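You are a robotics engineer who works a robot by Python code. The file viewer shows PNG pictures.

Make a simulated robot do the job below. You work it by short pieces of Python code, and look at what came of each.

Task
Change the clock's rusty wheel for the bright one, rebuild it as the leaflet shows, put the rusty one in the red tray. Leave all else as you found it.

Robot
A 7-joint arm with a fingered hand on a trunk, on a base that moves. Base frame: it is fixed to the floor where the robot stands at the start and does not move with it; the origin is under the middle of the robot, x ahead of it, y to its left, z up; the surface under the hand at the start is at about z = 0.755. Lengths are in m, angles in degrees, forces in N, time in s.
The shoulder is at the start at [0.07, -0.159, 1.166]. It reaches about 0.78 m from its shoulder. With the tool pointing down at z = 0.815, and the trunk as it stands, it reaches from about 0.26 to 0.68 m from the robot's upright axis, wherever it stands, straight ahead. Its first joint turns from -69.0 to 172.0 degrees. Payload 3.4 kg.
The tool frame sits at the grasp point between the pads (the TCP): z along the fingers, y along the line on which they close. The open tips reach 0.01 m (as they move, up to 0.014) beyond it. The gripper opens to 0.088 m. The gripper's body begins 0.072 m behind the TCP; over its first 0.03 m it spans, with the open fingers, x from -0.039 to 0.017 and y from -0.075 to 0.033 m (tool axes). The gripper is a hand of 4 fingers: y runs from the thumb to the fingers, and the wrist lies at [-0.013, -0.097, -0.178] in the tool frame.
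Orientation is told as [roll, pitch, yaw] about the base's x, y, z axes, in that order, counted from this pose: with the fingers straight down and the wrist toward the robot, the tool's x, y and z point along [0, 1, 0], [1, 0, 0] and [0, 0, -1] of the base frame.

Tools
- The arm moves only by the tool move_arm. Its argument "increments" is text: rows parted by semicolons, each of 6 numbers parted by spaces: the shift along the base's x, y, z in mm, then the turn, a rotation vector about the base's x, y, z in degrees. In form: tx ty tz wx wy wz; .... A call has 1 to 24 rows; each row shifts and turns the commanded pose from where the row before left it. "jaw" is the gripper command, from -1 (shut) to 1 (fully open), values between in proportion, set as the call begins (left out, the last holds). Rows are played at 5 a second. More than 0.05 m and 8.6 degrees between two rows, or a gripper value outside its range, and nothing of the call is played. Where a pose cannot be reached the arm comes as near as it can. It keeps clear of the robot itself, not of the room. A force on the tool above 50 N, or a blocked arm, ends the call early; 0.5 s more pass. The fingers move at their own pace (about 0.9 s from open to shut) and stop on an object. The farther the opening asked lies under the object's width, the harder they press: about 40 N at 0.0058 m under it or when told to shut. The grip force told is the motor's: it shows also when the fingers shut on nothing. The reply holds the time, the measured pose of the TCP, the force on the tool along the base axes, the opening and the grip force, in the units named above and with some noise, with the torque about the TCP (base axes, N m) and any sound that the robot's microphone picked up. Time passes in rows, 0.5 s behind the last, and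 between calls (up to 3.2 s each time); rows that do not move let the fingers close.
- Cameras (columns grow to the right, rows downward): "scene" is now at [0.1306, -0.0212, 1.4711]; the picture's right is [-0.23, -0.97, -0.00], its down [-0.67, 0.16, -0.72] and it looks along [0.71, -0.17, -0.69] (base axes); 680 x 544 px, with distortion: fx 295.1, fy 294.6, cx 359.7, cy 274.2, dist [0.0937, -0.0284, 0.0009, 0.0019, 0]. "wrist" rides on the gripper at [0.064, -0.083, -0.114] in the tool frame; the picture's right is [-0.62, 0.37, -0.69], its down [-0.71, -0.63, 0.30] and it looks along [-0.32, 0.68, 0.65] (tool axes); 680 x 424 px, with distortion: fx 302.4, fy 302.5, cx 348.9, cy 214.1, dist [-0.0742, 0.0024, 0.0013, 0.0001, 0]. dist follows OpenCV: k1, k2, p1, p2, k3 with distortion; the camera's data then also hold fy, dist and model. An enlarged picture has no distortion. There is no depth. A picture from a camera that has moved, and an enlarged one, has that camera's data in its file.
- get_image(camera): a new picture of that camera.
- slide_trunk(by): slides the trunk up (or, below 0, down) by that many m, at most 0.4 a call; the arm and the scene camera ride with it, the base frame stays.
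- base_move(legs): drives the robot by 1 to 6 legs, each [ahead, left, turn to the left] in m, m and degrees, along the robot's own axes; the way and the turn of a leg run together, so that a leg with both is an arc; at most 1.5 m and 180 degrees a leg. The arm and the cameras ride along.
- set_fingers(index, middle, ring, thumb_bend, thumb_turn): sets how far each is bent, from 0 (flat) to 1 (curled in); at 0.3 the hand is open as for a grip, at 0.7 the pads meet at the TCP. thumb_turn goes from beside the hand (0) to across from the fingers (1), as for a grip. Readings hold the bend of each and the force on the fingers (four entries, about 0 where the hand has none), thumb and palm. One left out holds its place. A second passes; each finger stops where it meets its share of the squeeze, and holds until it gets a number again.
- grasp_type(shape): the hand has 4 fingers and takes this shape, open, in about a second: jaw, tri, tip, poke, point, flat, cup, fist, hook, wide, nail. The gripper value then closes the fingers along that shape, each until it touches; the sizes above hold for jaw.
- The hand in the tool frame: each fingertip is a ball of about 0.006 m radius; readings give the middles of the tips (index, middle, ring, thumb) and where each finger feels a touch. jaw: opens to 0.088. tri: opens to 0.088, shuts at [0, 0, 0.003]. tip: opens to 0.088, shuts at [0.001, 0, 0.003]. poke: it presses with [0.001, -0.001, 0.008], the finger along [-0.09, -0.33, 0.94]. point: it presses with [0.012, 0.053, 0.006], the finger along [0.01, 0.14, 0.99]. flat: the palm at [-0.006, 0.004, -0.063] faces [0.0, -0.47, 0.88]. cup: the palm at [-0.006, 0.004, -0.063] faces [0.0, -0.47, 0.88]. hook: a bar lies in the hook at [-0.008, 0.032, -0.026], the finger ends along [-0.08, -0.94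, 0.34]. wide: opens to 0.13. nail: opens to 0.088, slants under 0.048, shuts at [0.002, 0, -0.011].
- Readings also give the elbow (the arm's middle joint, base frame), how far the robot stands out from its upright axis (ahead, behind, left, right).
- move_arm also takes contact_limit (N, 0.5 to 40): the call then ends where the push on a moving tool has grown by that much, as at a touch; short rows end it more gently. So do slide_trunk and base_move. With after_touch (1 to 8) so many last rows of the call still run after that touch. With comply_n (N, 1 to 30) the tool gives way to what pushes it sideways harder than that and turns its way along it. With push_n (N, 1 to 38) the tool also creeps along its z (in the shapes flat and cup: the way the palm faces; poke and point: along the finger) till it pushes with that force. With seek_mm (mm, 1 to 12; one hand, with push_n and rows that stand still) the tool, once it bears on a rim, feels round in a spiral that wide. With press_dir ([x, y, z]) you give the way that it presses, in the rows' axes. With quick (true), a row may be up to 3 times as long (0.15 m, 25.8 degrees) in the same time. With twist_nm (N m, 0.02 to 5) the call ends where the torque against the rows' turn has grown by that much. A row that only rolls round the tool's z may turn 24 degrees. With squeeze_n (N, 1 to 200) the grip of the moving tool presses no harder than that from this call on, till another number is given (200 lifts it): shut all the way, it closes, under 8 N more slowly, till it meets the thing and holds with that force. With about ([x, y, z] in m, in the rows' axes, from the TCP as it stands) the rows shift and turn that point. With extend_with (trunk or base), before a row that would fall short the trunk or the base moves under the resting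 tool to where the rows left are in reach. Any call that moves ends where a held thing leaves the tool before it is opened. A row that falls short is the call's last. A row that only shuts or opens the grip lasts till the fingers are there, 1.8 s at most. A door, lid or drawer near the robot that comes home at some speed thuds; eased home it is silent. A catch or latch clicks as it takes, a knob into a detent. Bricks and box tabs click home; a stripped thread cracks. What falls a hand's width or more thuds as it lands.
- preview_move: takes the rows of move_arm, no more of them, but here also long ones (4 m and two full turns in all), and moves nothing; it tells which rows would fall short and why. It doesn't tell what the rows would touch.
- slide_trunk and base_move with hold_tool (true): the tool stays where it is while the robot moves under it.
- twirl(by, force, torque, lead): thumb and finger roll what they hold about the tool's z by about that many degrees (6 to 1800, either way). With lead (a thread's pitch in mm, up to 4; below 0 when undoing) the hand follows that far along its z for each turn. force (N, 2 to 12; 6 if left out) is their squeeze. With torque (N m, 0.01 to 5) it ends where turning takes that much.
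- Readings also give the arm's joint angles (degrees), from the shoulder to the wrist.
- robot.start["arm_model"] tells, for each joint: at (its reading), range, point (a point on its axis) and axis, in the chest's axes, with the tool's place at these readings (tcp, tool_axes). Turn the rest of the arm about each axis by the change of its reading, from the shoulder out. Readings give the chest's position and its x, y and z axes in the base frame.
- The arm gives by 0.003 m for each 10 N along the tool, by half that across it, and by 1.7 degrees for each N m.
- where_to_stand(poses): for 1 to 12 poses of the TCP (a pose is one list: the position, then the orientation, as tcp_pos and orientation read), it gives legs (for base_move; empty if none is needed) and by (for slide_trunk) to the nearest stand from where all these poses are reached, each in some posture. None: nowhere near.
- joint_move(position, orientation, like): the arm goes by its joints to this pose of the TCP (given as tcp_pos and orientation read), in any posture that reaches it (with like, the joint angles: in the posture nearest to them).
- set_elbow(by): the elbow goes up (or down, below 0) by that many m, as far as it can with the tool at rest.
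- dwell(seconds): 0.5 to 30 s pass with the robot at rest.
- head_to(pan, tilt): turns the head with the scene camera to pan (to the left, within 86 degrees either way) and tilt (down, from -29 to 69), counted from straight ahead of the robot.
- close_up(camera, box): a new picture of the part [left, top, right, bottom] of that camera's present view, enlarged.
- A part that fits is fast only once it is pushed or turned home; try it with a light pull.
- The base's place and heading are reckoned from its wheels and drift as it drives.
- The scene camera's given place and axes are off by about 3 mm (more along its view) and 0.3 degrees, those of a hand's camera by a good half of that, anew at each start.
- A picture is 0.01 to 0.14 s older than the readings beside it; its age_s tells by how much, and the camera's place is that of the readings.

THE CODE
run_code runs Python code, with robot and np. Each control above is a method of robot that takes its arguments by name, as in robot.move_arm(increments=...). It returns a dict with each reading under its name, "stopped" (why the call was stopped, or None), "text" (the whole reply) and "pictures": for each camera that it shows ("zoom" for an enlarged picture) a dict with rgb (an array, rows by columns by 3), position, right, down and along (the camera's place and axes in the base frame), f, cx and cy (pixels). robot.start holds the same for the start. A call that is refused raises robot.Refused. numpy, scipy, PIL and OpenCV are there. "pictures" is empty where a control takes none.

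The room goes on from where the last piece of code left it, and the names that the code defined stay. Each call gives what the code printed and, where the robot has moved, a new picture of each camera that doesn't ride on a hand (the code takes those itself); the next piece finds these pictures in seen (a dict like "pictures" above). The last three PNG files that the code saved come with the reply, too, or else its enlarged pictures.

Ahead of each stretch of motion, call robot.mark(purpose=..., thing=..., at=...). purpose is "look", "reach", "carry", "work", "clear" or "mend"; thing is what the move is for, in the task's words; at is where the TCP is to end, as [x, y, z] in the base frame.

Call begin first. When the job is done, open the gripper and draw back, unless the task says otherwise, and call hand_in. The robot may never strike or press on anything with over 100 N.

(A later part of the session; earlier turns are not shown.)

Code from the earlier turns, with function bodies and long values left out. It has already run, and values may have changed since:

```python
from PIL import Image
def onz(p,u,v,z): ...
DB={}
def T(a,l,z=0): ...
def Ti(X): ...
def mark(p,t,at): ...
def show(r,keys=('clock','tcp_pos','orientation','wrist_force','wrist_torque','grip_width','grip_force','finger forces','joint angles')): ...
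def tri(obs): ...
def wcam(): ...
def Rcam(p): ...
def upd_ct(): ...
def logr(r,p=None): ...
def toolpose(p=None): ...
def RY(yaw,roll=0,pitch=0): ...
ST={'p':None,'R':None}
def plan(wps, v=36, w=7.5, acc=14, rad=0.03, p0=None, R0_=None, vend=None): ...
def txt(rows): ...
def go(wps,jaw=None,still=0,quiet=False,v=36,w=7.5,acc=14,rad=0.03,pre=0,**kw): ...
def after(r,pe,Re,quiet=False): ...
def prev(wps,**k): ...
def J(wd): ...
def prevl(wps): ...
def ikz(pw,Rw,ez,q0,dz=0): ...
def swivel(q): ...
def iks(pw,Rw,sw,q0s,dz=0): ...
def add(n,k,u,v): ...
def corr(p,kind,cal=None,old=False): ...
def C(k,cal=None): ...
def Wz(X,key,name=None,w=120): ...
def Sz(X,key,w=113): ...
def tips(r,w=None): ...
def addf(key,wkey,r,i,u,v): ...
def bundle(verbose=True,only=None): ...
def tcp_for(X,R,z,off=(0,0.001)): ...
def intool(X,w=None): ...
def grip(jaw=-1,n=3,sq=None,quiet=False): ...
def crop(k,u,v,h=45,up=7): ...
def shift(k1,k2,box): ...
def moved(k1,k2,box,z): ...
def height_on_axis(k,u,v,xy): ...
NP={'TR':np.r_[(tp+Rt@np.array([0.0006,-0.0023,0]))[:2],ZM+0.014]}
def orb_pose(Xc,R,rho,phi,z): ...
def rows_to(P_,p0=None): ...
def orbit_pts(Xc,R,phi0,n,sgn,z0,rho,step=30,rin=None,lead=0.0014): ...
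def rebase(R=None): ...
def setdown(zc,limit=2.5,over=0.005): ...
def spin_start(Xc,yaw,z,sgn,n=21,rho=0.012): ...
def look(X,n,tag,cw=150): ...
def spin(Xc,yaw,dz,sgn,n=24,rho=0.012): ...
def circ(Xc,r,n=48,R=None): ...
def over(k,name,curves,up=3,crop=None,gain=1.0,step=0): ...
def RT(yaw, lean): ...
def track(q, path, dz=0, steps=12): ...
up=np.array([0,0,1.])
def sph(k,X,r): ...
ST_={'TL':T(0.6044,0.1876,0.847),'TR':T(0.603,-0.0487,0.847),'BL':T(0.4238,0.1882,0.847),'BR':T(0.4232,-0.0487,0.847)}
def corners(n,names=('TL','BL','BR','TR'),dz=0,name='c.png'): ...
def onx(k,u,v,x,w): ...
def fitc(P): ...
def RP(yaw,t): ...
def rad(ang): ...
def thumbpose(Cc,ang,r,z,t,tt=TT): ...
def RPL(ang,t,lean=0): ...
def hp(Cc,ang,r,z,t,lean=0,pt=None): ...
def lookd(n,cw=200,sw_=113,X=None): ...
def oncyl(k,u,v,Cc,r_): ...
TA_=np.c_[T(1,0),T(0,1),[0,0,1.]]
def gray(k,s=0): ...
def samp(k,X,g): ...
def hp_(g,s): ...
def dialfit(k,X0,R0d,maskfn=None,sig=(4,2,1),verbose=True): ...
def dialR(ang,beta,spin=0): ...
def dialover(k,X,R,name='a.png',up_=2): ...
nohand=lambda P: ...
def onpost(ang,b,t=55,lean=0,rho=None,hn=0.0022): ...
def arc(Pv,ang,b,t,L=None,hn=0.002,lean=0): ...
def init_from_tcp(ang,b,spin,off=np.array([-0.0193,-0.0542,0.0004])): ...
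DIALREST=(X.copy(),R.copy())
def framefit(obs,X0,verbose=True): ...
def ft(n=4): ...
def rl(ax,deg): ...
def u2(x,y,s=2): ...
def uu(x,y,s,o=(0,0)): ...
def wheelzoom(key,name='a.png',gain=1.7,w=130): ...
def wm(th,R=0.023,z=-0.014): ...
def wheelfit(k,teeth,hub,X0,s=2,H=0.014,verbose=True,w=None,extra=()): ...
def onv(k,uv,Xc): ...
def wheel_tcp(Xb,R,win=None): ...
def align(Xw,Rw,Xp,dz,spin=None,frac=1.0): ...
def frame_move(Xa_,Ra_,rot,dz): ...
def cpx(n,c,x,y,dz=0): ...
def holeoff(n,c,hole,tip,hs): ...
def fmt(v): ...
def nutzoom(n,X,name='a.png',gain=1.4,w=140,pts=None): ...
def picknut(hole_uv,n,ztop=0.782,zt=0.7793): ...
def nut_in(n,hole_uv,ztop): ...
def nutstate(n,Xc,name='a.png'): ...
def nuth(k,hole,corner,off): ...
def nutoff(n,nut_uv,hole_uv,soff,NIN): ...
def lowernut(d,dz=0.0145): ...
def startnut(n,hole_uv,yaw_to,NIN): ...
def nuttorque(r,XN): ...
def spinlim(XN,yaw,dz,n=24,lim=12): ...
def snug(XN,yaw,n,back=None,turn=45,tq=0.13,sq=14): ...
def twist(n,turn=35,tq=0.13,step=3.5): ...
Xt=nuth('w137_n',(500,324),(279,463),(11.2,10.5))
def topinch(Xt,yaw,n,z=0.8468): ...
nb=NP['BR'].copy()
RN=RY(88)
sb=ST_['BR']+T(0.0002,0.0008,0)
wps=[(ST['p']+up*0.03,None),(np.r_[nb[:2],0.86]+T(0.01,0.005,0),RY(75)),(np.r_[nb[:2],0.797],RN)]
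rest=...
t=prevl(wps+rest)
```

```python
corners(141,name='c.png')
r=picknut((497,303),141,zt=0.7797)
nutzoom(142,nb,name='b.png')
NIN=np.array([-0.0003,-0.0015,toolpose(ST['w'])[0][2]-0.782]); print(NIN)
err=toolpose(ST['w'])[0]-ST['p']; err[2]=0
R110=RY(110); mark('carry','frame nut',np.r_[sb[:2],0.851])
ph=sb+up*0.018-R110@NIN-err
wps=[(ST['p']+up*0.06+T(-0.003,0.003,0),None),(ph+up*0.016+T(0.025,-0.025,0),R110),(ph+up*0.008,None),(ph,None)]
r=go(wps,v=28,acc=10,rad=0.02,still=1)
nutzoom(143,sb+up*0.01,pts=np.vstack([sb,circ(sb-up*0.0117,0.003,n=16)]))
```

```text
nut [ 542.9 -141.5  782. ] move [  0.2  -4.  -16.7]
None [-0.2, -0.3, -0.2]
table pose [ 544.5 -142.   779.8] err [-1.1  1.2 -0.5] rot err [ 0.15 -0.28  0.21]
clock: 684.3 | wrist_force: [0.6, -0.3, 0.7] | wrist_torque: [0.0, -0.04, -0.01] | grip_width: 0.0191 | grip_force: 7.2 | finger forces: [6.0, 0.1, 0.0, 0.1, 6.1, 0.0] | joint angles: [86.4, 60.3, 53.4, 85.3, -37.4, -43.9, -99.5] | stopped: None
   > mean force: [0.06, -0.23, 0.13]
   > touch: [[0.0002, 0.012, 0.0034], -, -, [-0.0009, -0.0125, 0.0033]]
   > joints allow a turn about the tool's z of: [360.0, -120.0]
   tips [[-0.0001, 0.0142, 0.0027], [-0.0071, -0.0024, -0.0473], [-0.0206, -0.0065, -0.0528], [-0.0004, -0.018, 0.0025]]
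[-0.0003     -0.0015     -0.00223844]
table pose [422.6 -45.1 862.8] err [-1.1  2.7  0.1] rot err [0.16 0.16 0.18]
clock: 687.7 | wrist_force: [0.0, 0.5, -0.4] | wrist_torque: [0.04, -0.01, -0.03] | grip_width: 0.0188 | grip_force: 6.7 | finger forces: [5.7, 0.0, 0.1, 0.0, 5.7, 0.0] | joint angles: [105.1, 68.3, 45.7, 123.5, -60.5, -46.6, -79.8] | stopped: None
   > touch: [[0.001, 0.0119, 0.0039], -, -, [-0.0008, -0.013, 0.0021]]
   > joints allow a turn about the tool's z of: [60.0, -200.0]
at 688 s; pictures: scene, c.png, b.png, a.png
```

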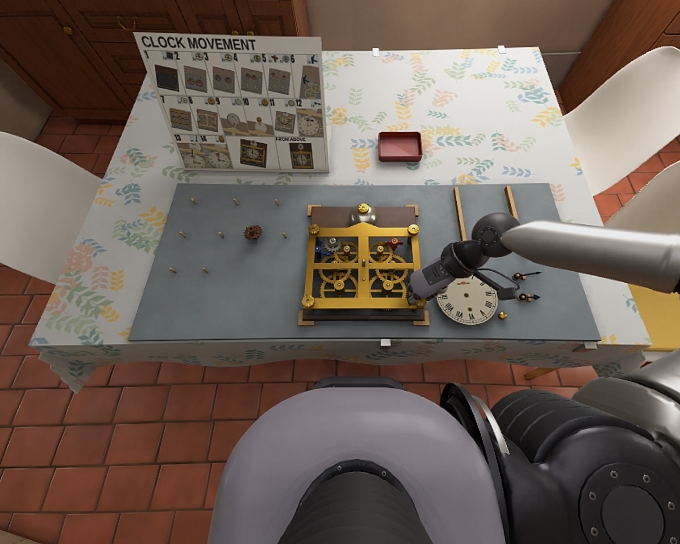

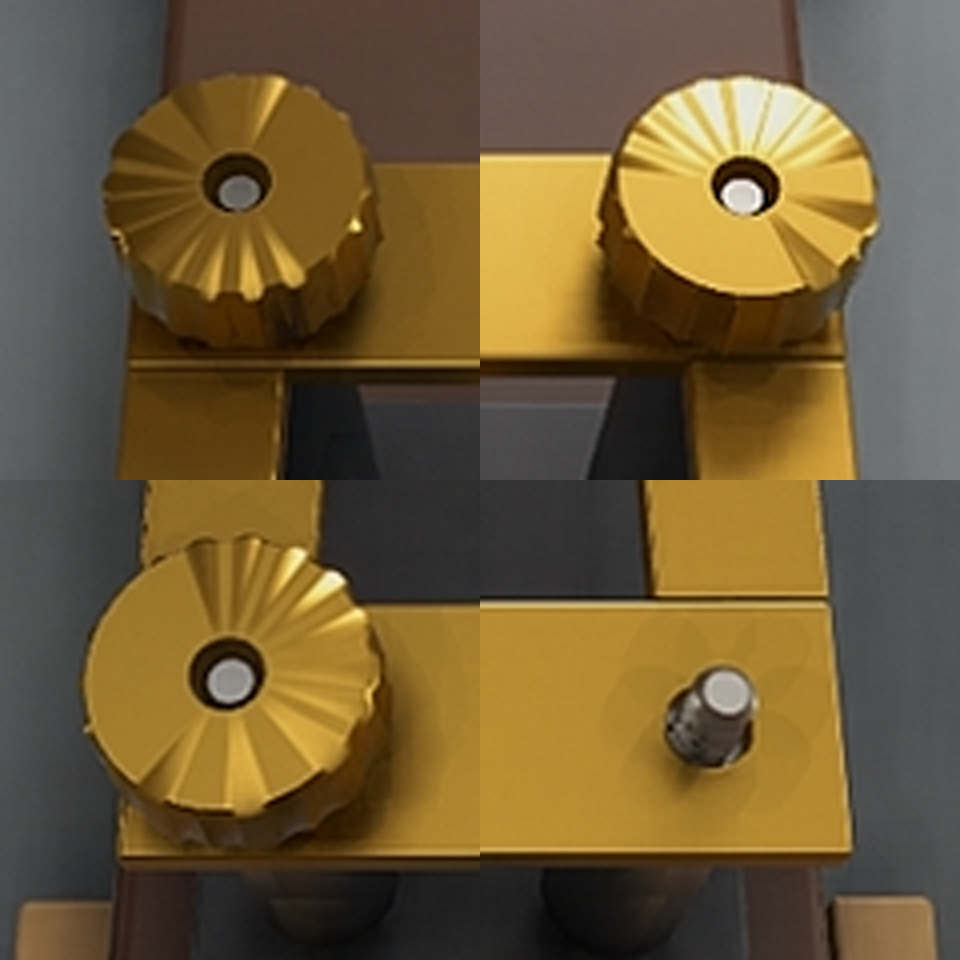

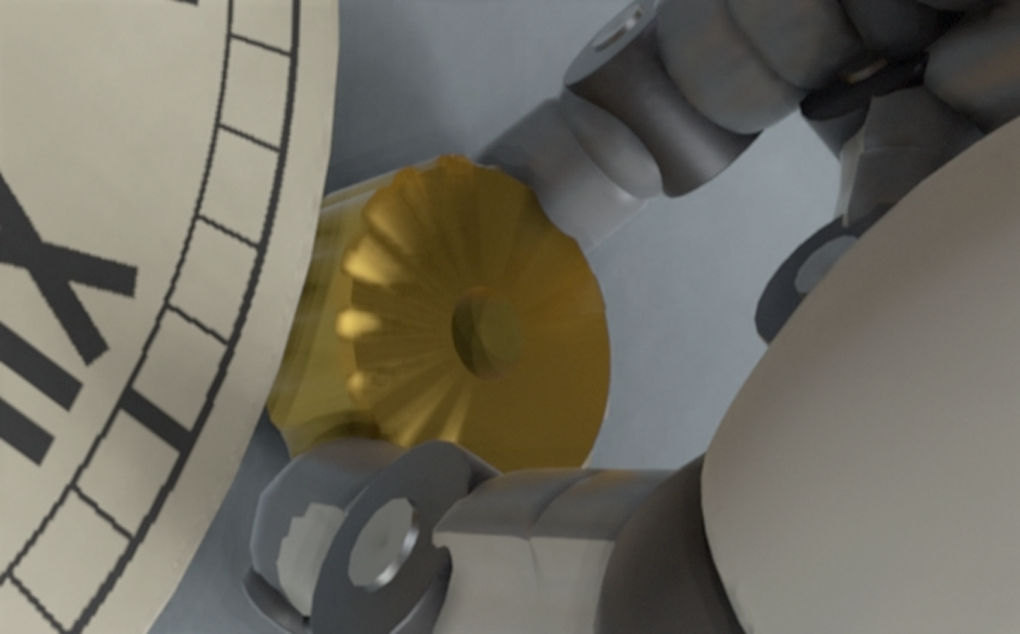

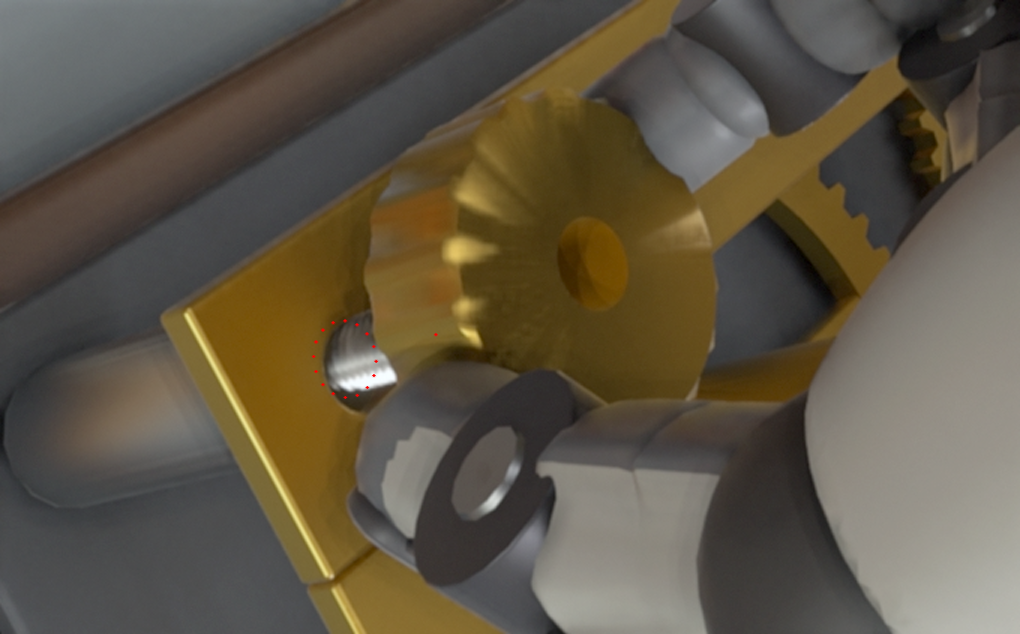

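```python
NIN=nut_in(142,(488,332),0.782)
d,Xs=nutoff(143,(593,263),(362,361),(-0.7,0.7),NIN)
c=onz(C('w143_n'),*u2(187,309,1.5),0.8353); print('by corner',(Ti(c)*1000+[11.1,11.4,0]).round(1))
```

```text
nut top in tool [ 0.85 -1.28 -2.25]
nut [421.8 -46.7 865.1] hole [424.4 -46.6 835.3] stud [423.7 -45.9 835.3] move [2.  0.8 0. ]
by corner [424.1 -46.8 835.3]
at 688 s; pictures: a.png
```

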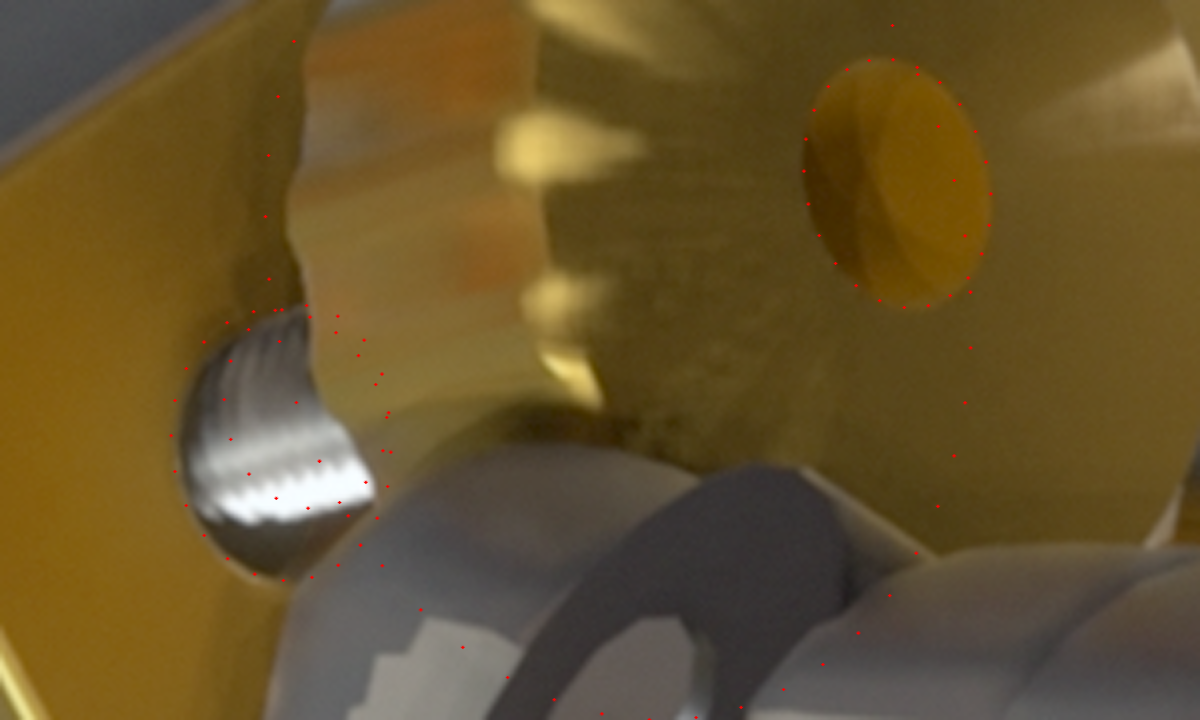

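```python
r=lowernut(T(0.0021,0.0005,0),dz=0.0152); nutzoom(144,sb+up*0.004)
```

```text
table pose [423.2 -45.2 852. ] err [-2.6  2.1  4.5] rot err [0.21 0.11 0.21]
clock: 690.0 | wrist_force: [-1.1, -0.8, 0.7] | wrist_torque: [-0.02, 0.0, -0.02] | grip_width: 0.0201 | grip_force: 6.6 | finger forces: [6.4, 0.0, 0.0, 0.0, 6.9, 0.0] | joint angles: [103.5, 67.0, 45.3, 122.1, -60.2, -45.0, -81.0] | stopped: stopped in row 9: the force on the tool changed by as much as was asked; the commanded pose now lies on the row's line, as far along as the tool got
   > touch: [[0.0008, 0.0109, 0.0039], -, -, [0.0001, -0.0141, 0.0027]]
   > joints allow a turn about the tool's z of: [40.0, -200.0]
   > stopped in row 9: the force on the tool changed by as much as was asked; the commanded pose now lies on the row's line, as far along as the tool got
[[0.0008, 0.0109, 0.0039], None, None, [0.0001, -0.0141, 0.0027]]
at 690 s; pictures: scene, a.png
```

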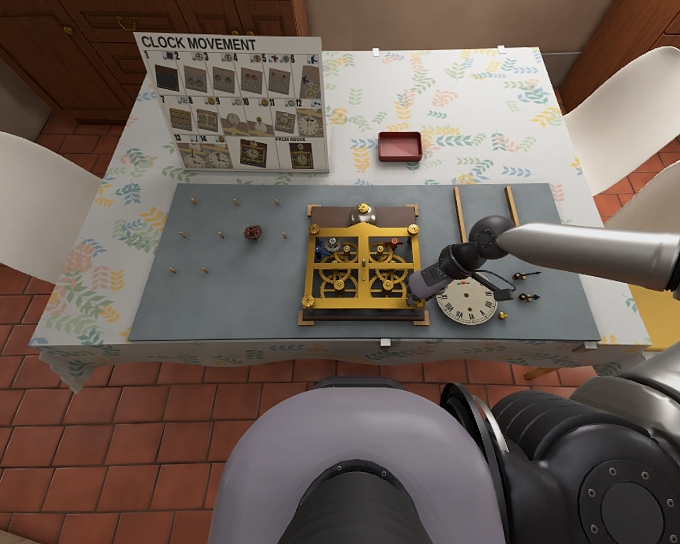

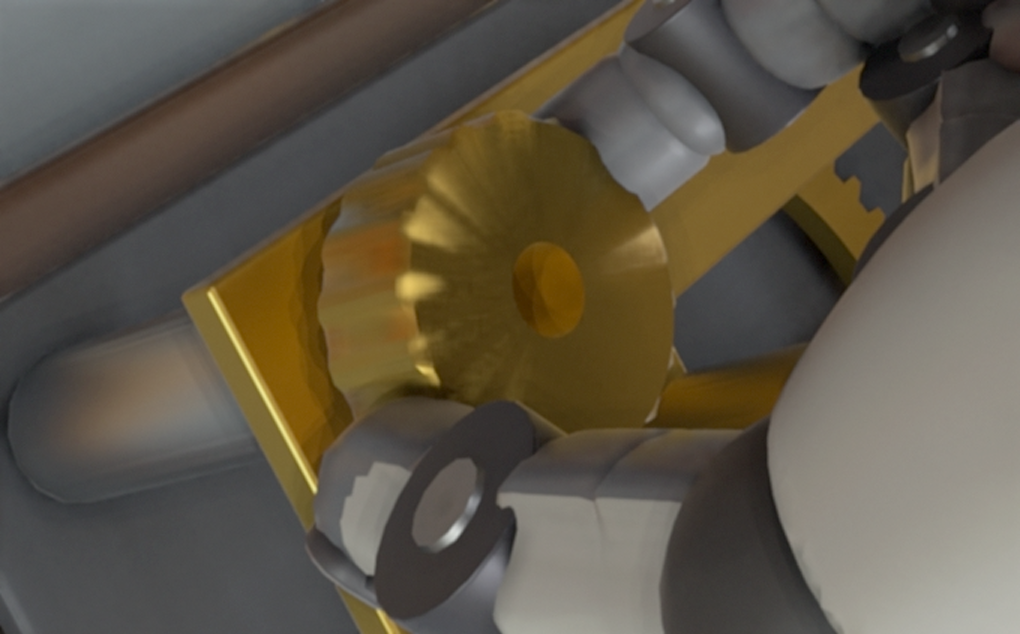

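```python
nuth('w144_n',(549,289),(211,288),(11.1,11.4))
YN=85
XN=startnut(144,(549,289),YN,NIN*[1,1,0.8])
nutstate(145,XN,'a.png')
r=spin_start(XN,YN,0.8515,-1)
r=spin(XN,YN,-0.001,-1)
nutstate(146,XN,'b.png')
r=spinlim(XN,YN,-0.001)
nutstate(147,XN,'c.png')
```

```text
w144_n axis [423.2 -47.4 835.3] nut top [422.56 -47.16 854.17]
[422.7 -46.9 853.8]
table pose [425.9 -45.1 850.7] err [ 2.   0.5 -1. ] rot err [0.02 0.02 0.  ]
clock: 691.6 | wrist_force: [-1.3, 0.1, 0.9] | wrist_torque: [-0.02, -0.01, 0.07] | grip_width: 0.0191 | grip_force: 7.6 | finger forces: [5.0, 0.0, 0.0, 0.0, 6.3, 0.0] | joint angles: [109.8, 74.6, 36.7, 129.8, -76.8, -31.1, -51.0] | stopped: None
   > touch: [[-0.0007, 0.0115, 0.0031], -, -, [-0.0002, -0.0139, 0.0028]]
   > joints allow a turn about the tool's z of: [10.0, -230.0]
table pose [419.6 -78.9 853.5] err [-0.7 -1.3  3. ] rot err [0.22 0.07 0.03]
clock: 698.4 | wrist_force: [1.0, 1.3, 0.2] | wrist_torque: [-0.03, 0.02, 0.01] | grip_width: 0.0731 | grip_force: 0.0 | finger forces: [1.0, 0.0, 0.0, 0.0, 0.0, 0.0] | joint angles: [112.5, 83.7, 35.6, 129.0, -74.1, -38.2, -59.6] | stopped: None
   > touch: [[-0.0022, 0.0432, 0.002], -, -, -]
   > joints allow a turn about the tool's z of: [40.0, -220.0]
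table pose [419.7 -77.6 852. ] err [-0.6 -0.   2.5] rot err [ 0.27 -0.01 -0.02]
clock: 703.9 | wrist_force: [1.0, 1.9, 1.1] | wrist_torque: [0.02, 0.02, -0.01] | grip_width: 0.0722 | grip_force: 0.1 | finger forces: [1.7, 0.0, 0.0, 0.0, 0.0, 0.0] | joint angles: [112.4, 83.1, 35.2, 128.8, -73.9, -37.5, -59.8] | stopped: None
   > touch: [[0.0004, 0.0424, 0.0009], -, -, -]
   > joints allow a turn about the tool's z of: [40.0, -220.0]
table pose [416.9 -75.2 850.8] err [-3.3  2.4  2.3] rot err [0.33 0.06 0.34]
clock: 710.5 | wrist_force: [-2.0, 5.1, -0.1] | wrist_torque: [0.02, 0.02, 0.12] | grip_width: 0.0723 | grip_force: 0.1 | finger forces: [5.8, 0.0, 0.0, 0.0, 0.1, 0.0] | joint angles: [112.6, 83.2, 34.9, 128.8, -73.6, -37.6, -60.3] | stopped: None
   > touch: [[0.0001, 0.0423, 0.0014], -, -, -]
   > joints allow a turn about the tool's z of: [40.0, -220.0]
contact phi 100 F [ 2.9 -4.6  0.1] torque on nut -0.029
at 711 s; pictures: scene, a.png, b.png, c.png
```

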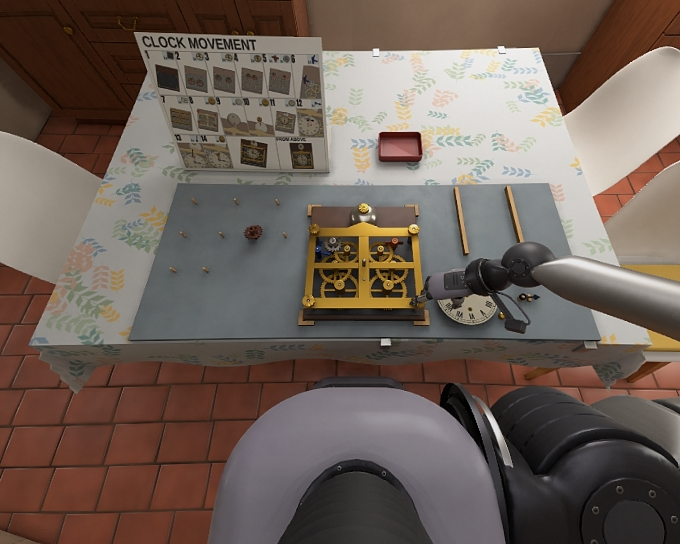

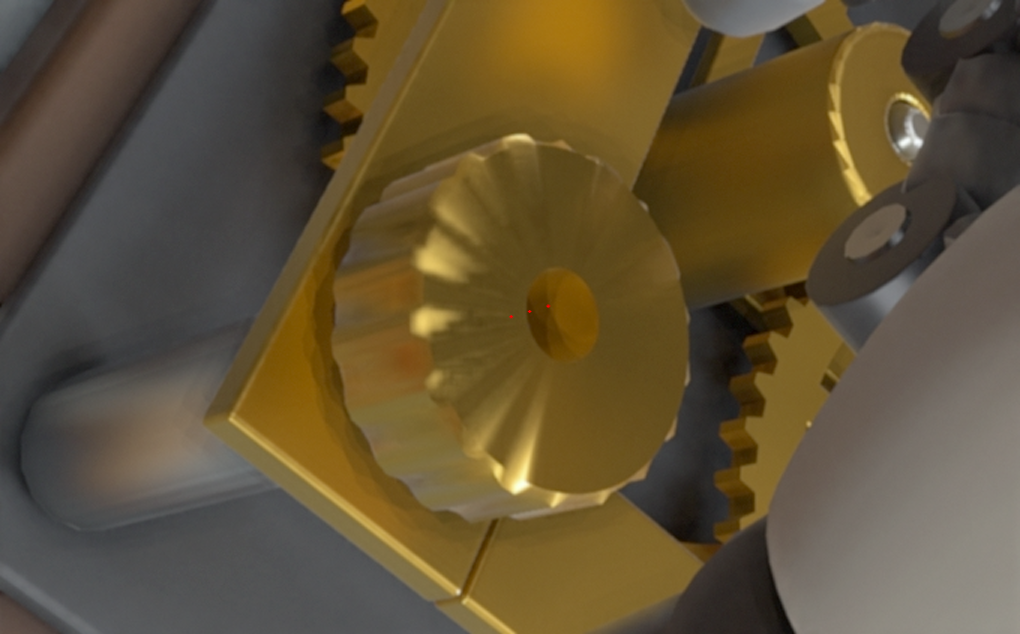

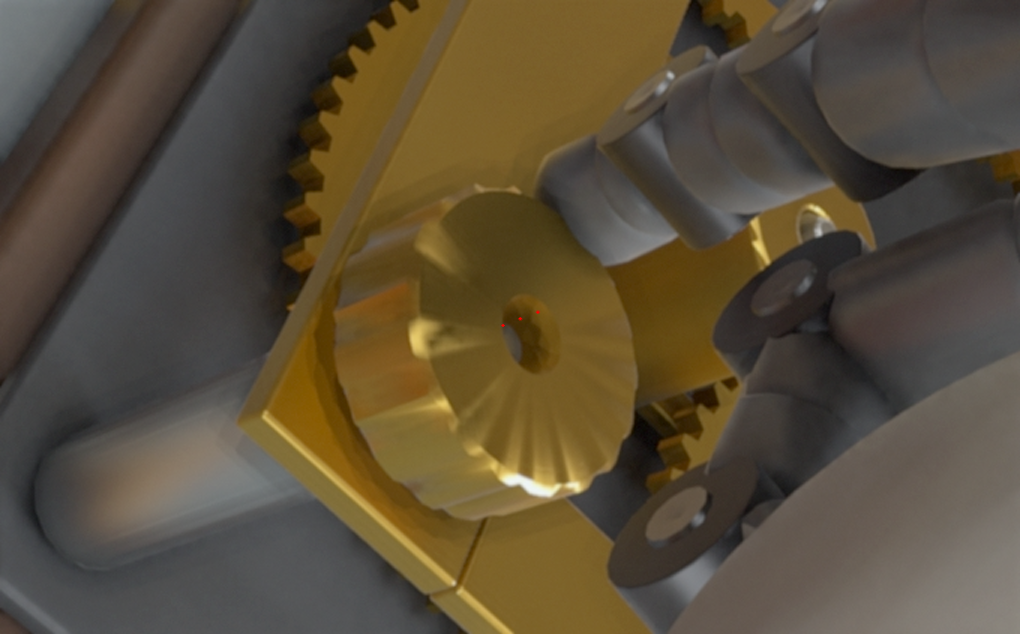

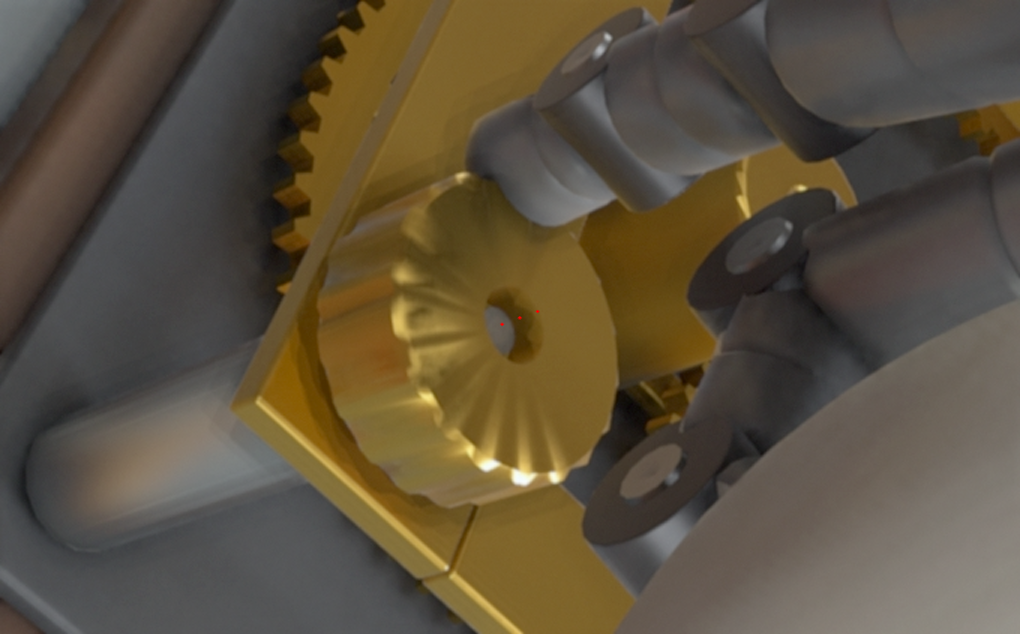

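```python
nuth('w145_n',(563,314),(229,417),(11.1,11.4)); nuth('w146_n',(531,334),(264,412),(11.1,11.4)); nuth('w147_n',(514,326),(257,399),(11.1,11.4))
cmd0=ST['p'].copy()
r=spinlim(XN,YN,-0.0015,n=12,lim=12)
nutstate(148,XN,'a.png')
```

```text
w145_n axis [424.4 -47.7 835.3] nut top [423.65 -47.03 853.68]
w146_n axis [424.8 -47.9 835.3] nut top [424.09 -47.44 851.22]
w147_n axis [423.9 -47.3 835.3] nut top [423.29 -46.85 849.83]
table pose [408.9 -98.2 848.8] err [-11.4 -20.6   1.8] rot err [ 0.14 -0.13 -0.69]
clock: 713.6 | wrist_force: [-1.7, -14.5, 1.4] | wrist_torque: [0.01, -0.03, -0.16] | grip_width: 0.0697 | grip_force: 0.0 | finger forces: [13.9, 0.0, 0.0, 0.0, 0.0, 0.1] | joint angles: [113.8, 90.2, 34.7, 129.3, -76.0, -42.1, -62.4] | stopped: stopped in row 11: the force on the tool changed by as much as was asked; the commanded pose now lies on the row's line, as far along as the tool got
   > touch: [[-0.0035, 0.0409, 0.0025], -, -, -]
   > joints allow a turn about the tool's z of: [40.0, -210.0]
   > stopped in row 11: the force on the tool changed by as much as was asked; the commanded pose now lies on the row's line, as far along as the tool got
contact phi -120 F [-1.  14.6 -1.4] torque on nut -0.102
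at 714 s; pictures: scene, a.png
```

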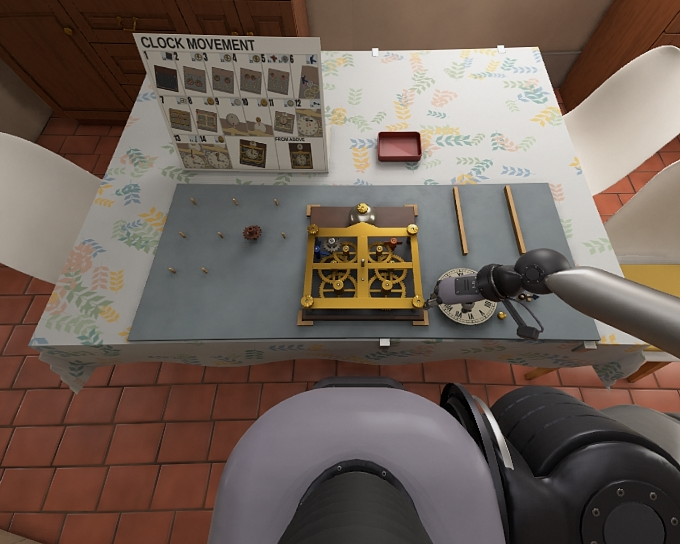

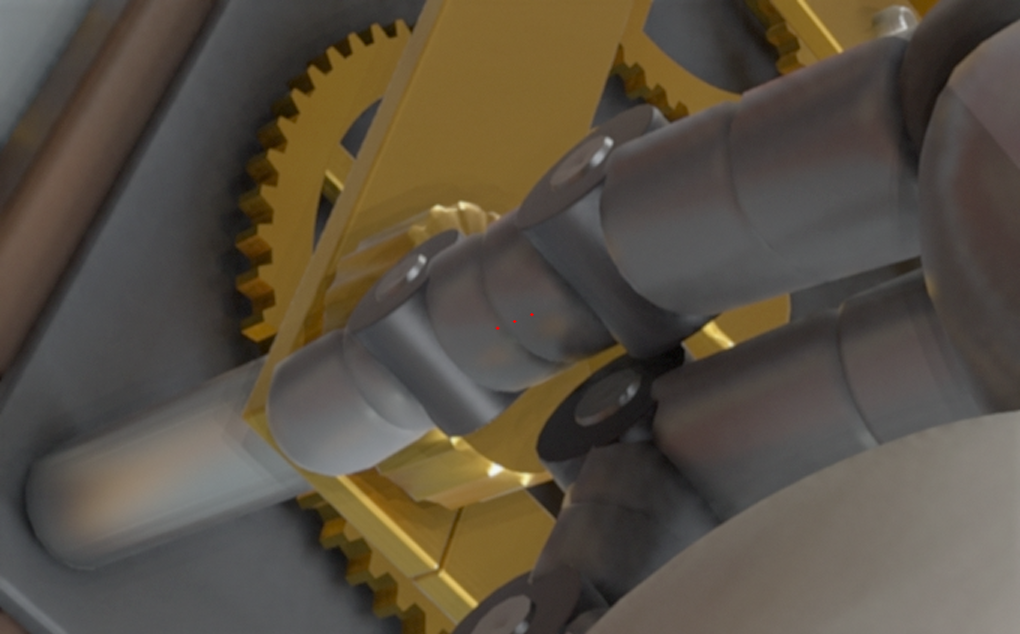

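```python
p=ST['p']
r=go([(p+T(-0.001,-0.013,0.002),None),(p+T(-0.001,-0.011,0.019),None)],v=12,acc=8,rad=0.005,quiet=True); print(r['wrist_force'])
rebase(RY(YN)); YS=100
Xt=T(0.4233,-0.0470,0.849); R=RY(YS); pc=np.r_[Xt[:2],0.8468]-R@np.array([-0.0002,-0.0007,0])
r=go([(pc+up*0.021,R)],v=20,acc=12,quiet=True)
r=go([(pc+up*0.002,R)],v=7,acc=4,jaw=J(0.044),contact_limit=4,still=1)
nutzoom(149,Xt,name='a.png')
```

```text
[0.1, -0.9, 0.2]
table pose [423.7 -45.5 849.5] err [0.7 0.8 0.7] rot err [-0.13 -0.02 -0.48]
clock: 718.2 | wrist_force: [0.2, -0.2, 0.7] | wrist_torque: [-0.04, 0.0, -0.03] | grip_width: 0.0431 | grip_force: 0.1 | finger forces: [0.0, 0.1, 0.0, 0.0, 0.0, 0.0] | joint angles: [108.6, 68.8, 38.3, 125.3, -64.0, -36.8, -70.9] | stopped: None
   > joints allow a turn about the tool's z of: [20.0, -220.0]
at 718 s; pictures: scene, a.png
```

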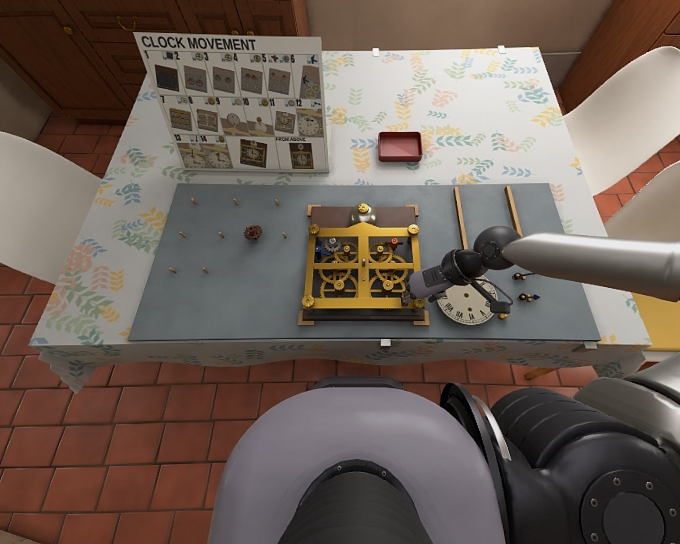

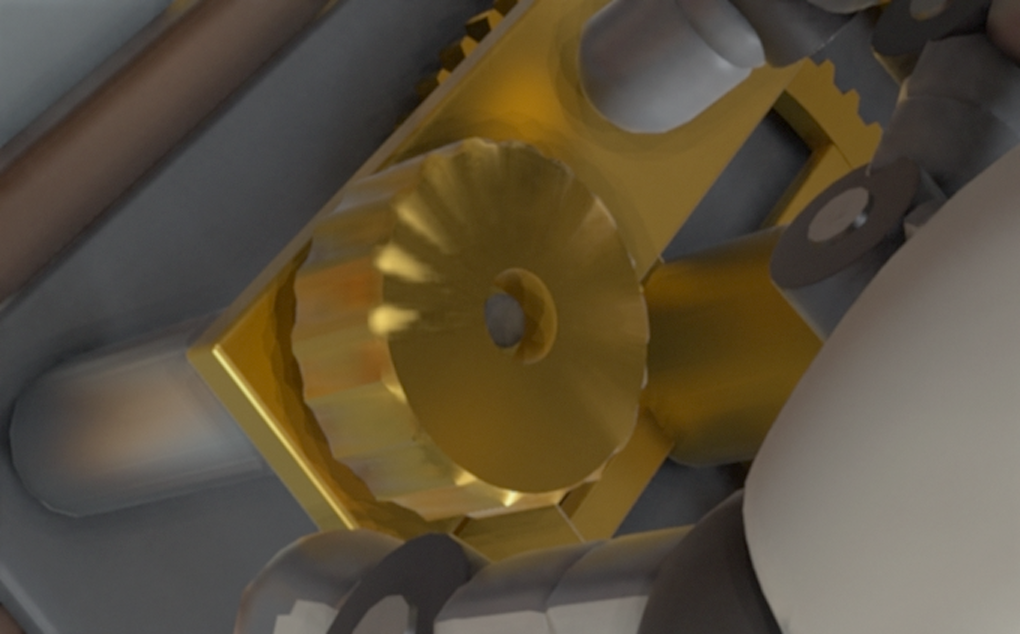

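```python
Xt=nuth('w149_n',(521,317),(215,347),(11.1,11.4)); print(intool(Xt))
tp,Rt=toolpose(ST['w']); d=Xt-tp-Rt@np.array([-0.0002,-0.0007,0]); d[2]=-0.0025
r=go([(ST['p']+d,None)],v=3,acc=3,still=3,jaw=-1,squeeze_n=14)
nutzoom(150,Xt,name='a.png')
r=twist(151,turn=42,tq=0.14); nutzoom(151,Xt,name='b.png')
```

```text
w149_n axis [423.9 -48.2 835.3] nut top [423.21 -47.82 850.03]
[ 0.82 -2.2  -0.49]
table pose [422.7 -47.9 846.2] err [ 0.5  0.1 -0.1] rot err [-0.08 -0.06 -0.53]
clock: 719.8 | wrist_force: [-2.2, 0.7, 1.2] | wrist_torque: [-0.02, 0.02, 0.02] | grip_width: 0.022 | grip_force: 12.6 | finger forces: [11.4, 0.0, 0.0, 0.0, 10.8, 0.0] | joint angles: [108.5, 69.2, 38.0, 125.2, -64.1, -36.9, -71.3] | stopped: None
   > mean force: [-0.37, -0.02, 0.26]
   > touch: [[-0.0017, 0.0129, 0.0032], -, -, [-0.0009, -0.0136, 0.0022]]
   > joints allow a turn about the tool's z of: [20.0, -220.0]
table pose [422.  -47.1 847.3] err [-0.2  0.9  1. ] rot err [0.11 0.08 2.83]
clock: 723.4 | wrist_force: [0.5, -0.6, 0.7] | wrist_torque: [-0.03, -0.01, 0.15] | grip_width: 0.0189 | grip_force: 13.7 | finger forces: [13.5, 0.0, 0.0, 0.0, 13.3, 0.0] | joint angles: [114.1, 80.4, 28.7, 138.0, -118.9, -25.8, 2.6] | stopped: stopped in row 12: the torque grew by the amount asked; the commanded pose is now the measured one
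   > touch: [[0.0006, 0.0112, 0.003], -, -, [-0.0004, -0.013, 0.0016]]
   > joints allow a turn about the tool's z of: [20.0, 0.0]
   > stopped in row 12: the torque grew by the amount asked; the commanded pose is now the measured one
hand turned [  0.2   0.1 -38.6]
at 723 s; pictures: scene, a.png, b.png
```

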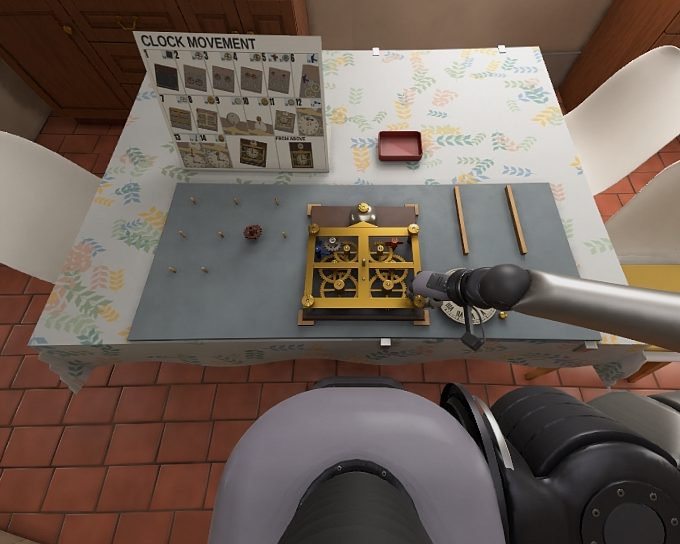

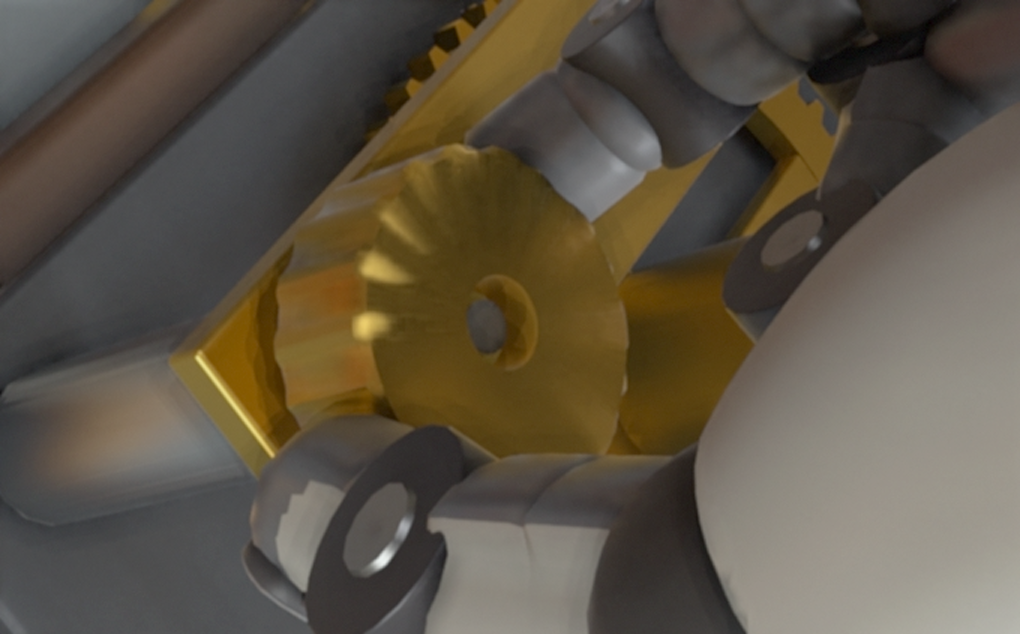

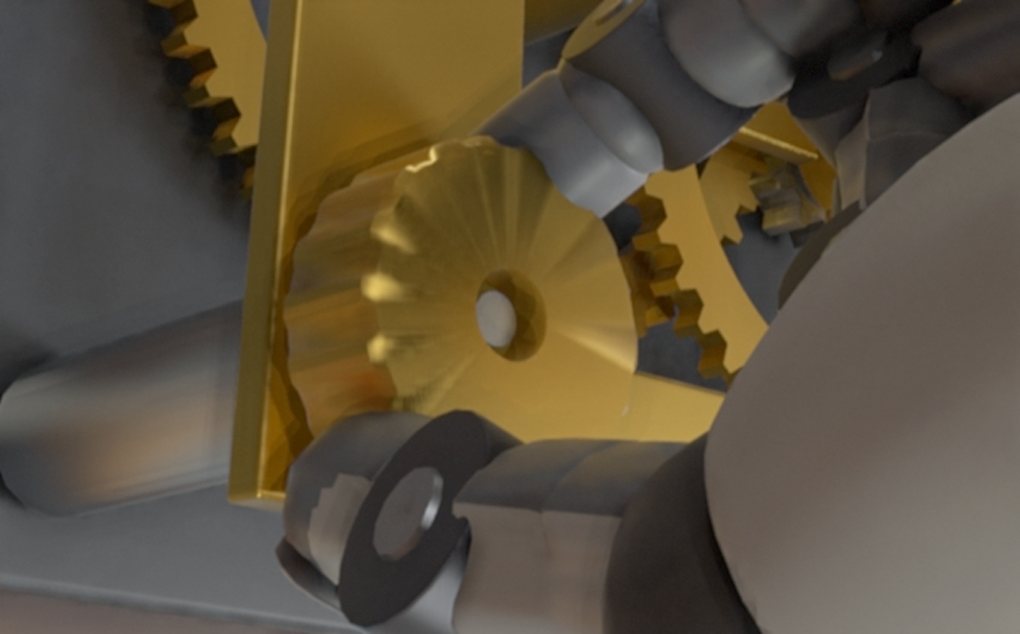

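```python
for nm in ['DC','DR','DCR','PS','PV','PVR','PHI','TT','TT2','TT3','LL','RHO','ZF','D0']:
    v=globals().get(nm); print(nm, fmt(v) if nm not in('TT','TT2','TT3') else v)
print([ (fmt(x) if np.shape(x)==(3,) else np.round(x,3)) for x in DIALREST])
def angt(Rt):
    x=TA_.T@Rt[:,0]; y=TA_.T@Rt[:,1]
    yaw=np.degrees(np.arctan2(-x[0],x[1])); t=np.degrees(np.arcsin(y[2])); return round(yaw-90,1),round(t,1),round(np.degrees(np.arcsin(x[2])),1)
for i in range(59,71):
    tp,Rt=toolpose(DB['w%d'%i]); print(i,(Ti(tp)*1000).round(1),angt(Rt))
ims=[DB['s%d_d'%i]['rgb'] for i in range(61,70)]
Image.fromarray(np.vstack([np.hstack(ims[0:3]),np.hstack(ims[3:6]),np.hstack(ims[6:9])])).resize((1530,1224),Image.LANCZOS).save('a.png')
ims=[DB['w%d_d'%i]['rgb'] for i in range(61,70)]
Image.fromarray(np.vstack([np.hstack(ims[0:3]),np.hstack(ims[3:6]),np.hstack(ims[6:9])])).resize((1530,954),Image.LANCZOS).save('b.png')
```

```text
DC [514.4  68.9   0. ]
DR [ 459.5 -174.5    0. ]
DCR [ 460.5 -174.     0. ]
PS [513.8  69.2   0. ]
PV [513.8 131.  835.3]
PVR [ 474.7 -108.8  768. ]
PHI -13.0
TT [-0.0008 -0.0261  0.0014]
TT2 [-0.0003 -0.009   0.0022]
TT3 [-0.0003 -0.012   0.0022]
LL 0.1275
RHO 0.0584
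ZF 0.8353
D0 [514.7  68.7 837.3]
[array([ 461.3, -171.2,  783.2]), array([[ 0.994,  0.106,  0.   ],
       [-0.106,  0.994,  0.   ],
       [-0.   , -0.   ,  1.   ]])]
59 [495.    2.1 896.7] (np.float64(-20.3), np.float64(37.2), np.float64(-6.6))
60 [495.    2.1 896.7] (np.float64(-20.3), np.float64(37.2), np.float64(-6.6))
61 [494.5  10.  847.7] (np.float64(-18.0), np.float64(42.0), np.float64(-0.1))
62 [499.7  29.2 865.4] (np.float64(-17.9), np.float64(53.9), np.float64(9.0))
63 [500.7  31.2 866. ] (np.float64(-18.0), np.float64(53.7), np.float64(9.0))
64 [495.3  16.5 863.5] (np.float64(-17.9), np.float64(54.9), np.float64(3.3))
65 [496.6  18.2 865. ] (np.float64(-17.9), np.float64(55.2), np.float64(3.3))
66 [512.9  19.  896.7] (np.float64(-0.3), np.float64(55.2), np.float64(-0.2))
67 [513.  100.3 966.4] (np.float64(0.1), np.float64(35.2), np.float64(0.1))
68 [ 463.2 -152.8  896.7] (np.float64(-11.7), np.float64(35.1), np.float64(0.2))
69 [ 448.3 -223.6  818.8] (np.float64(-13.0), np.float64(48.2), np.float64(-0.1))
70 [ 442.8 -246.3  785.2] (np.float64(-12.8), np.float64(41.3), np.float64(-0.1))
at 723 s; pictures: a.png, b.png
```

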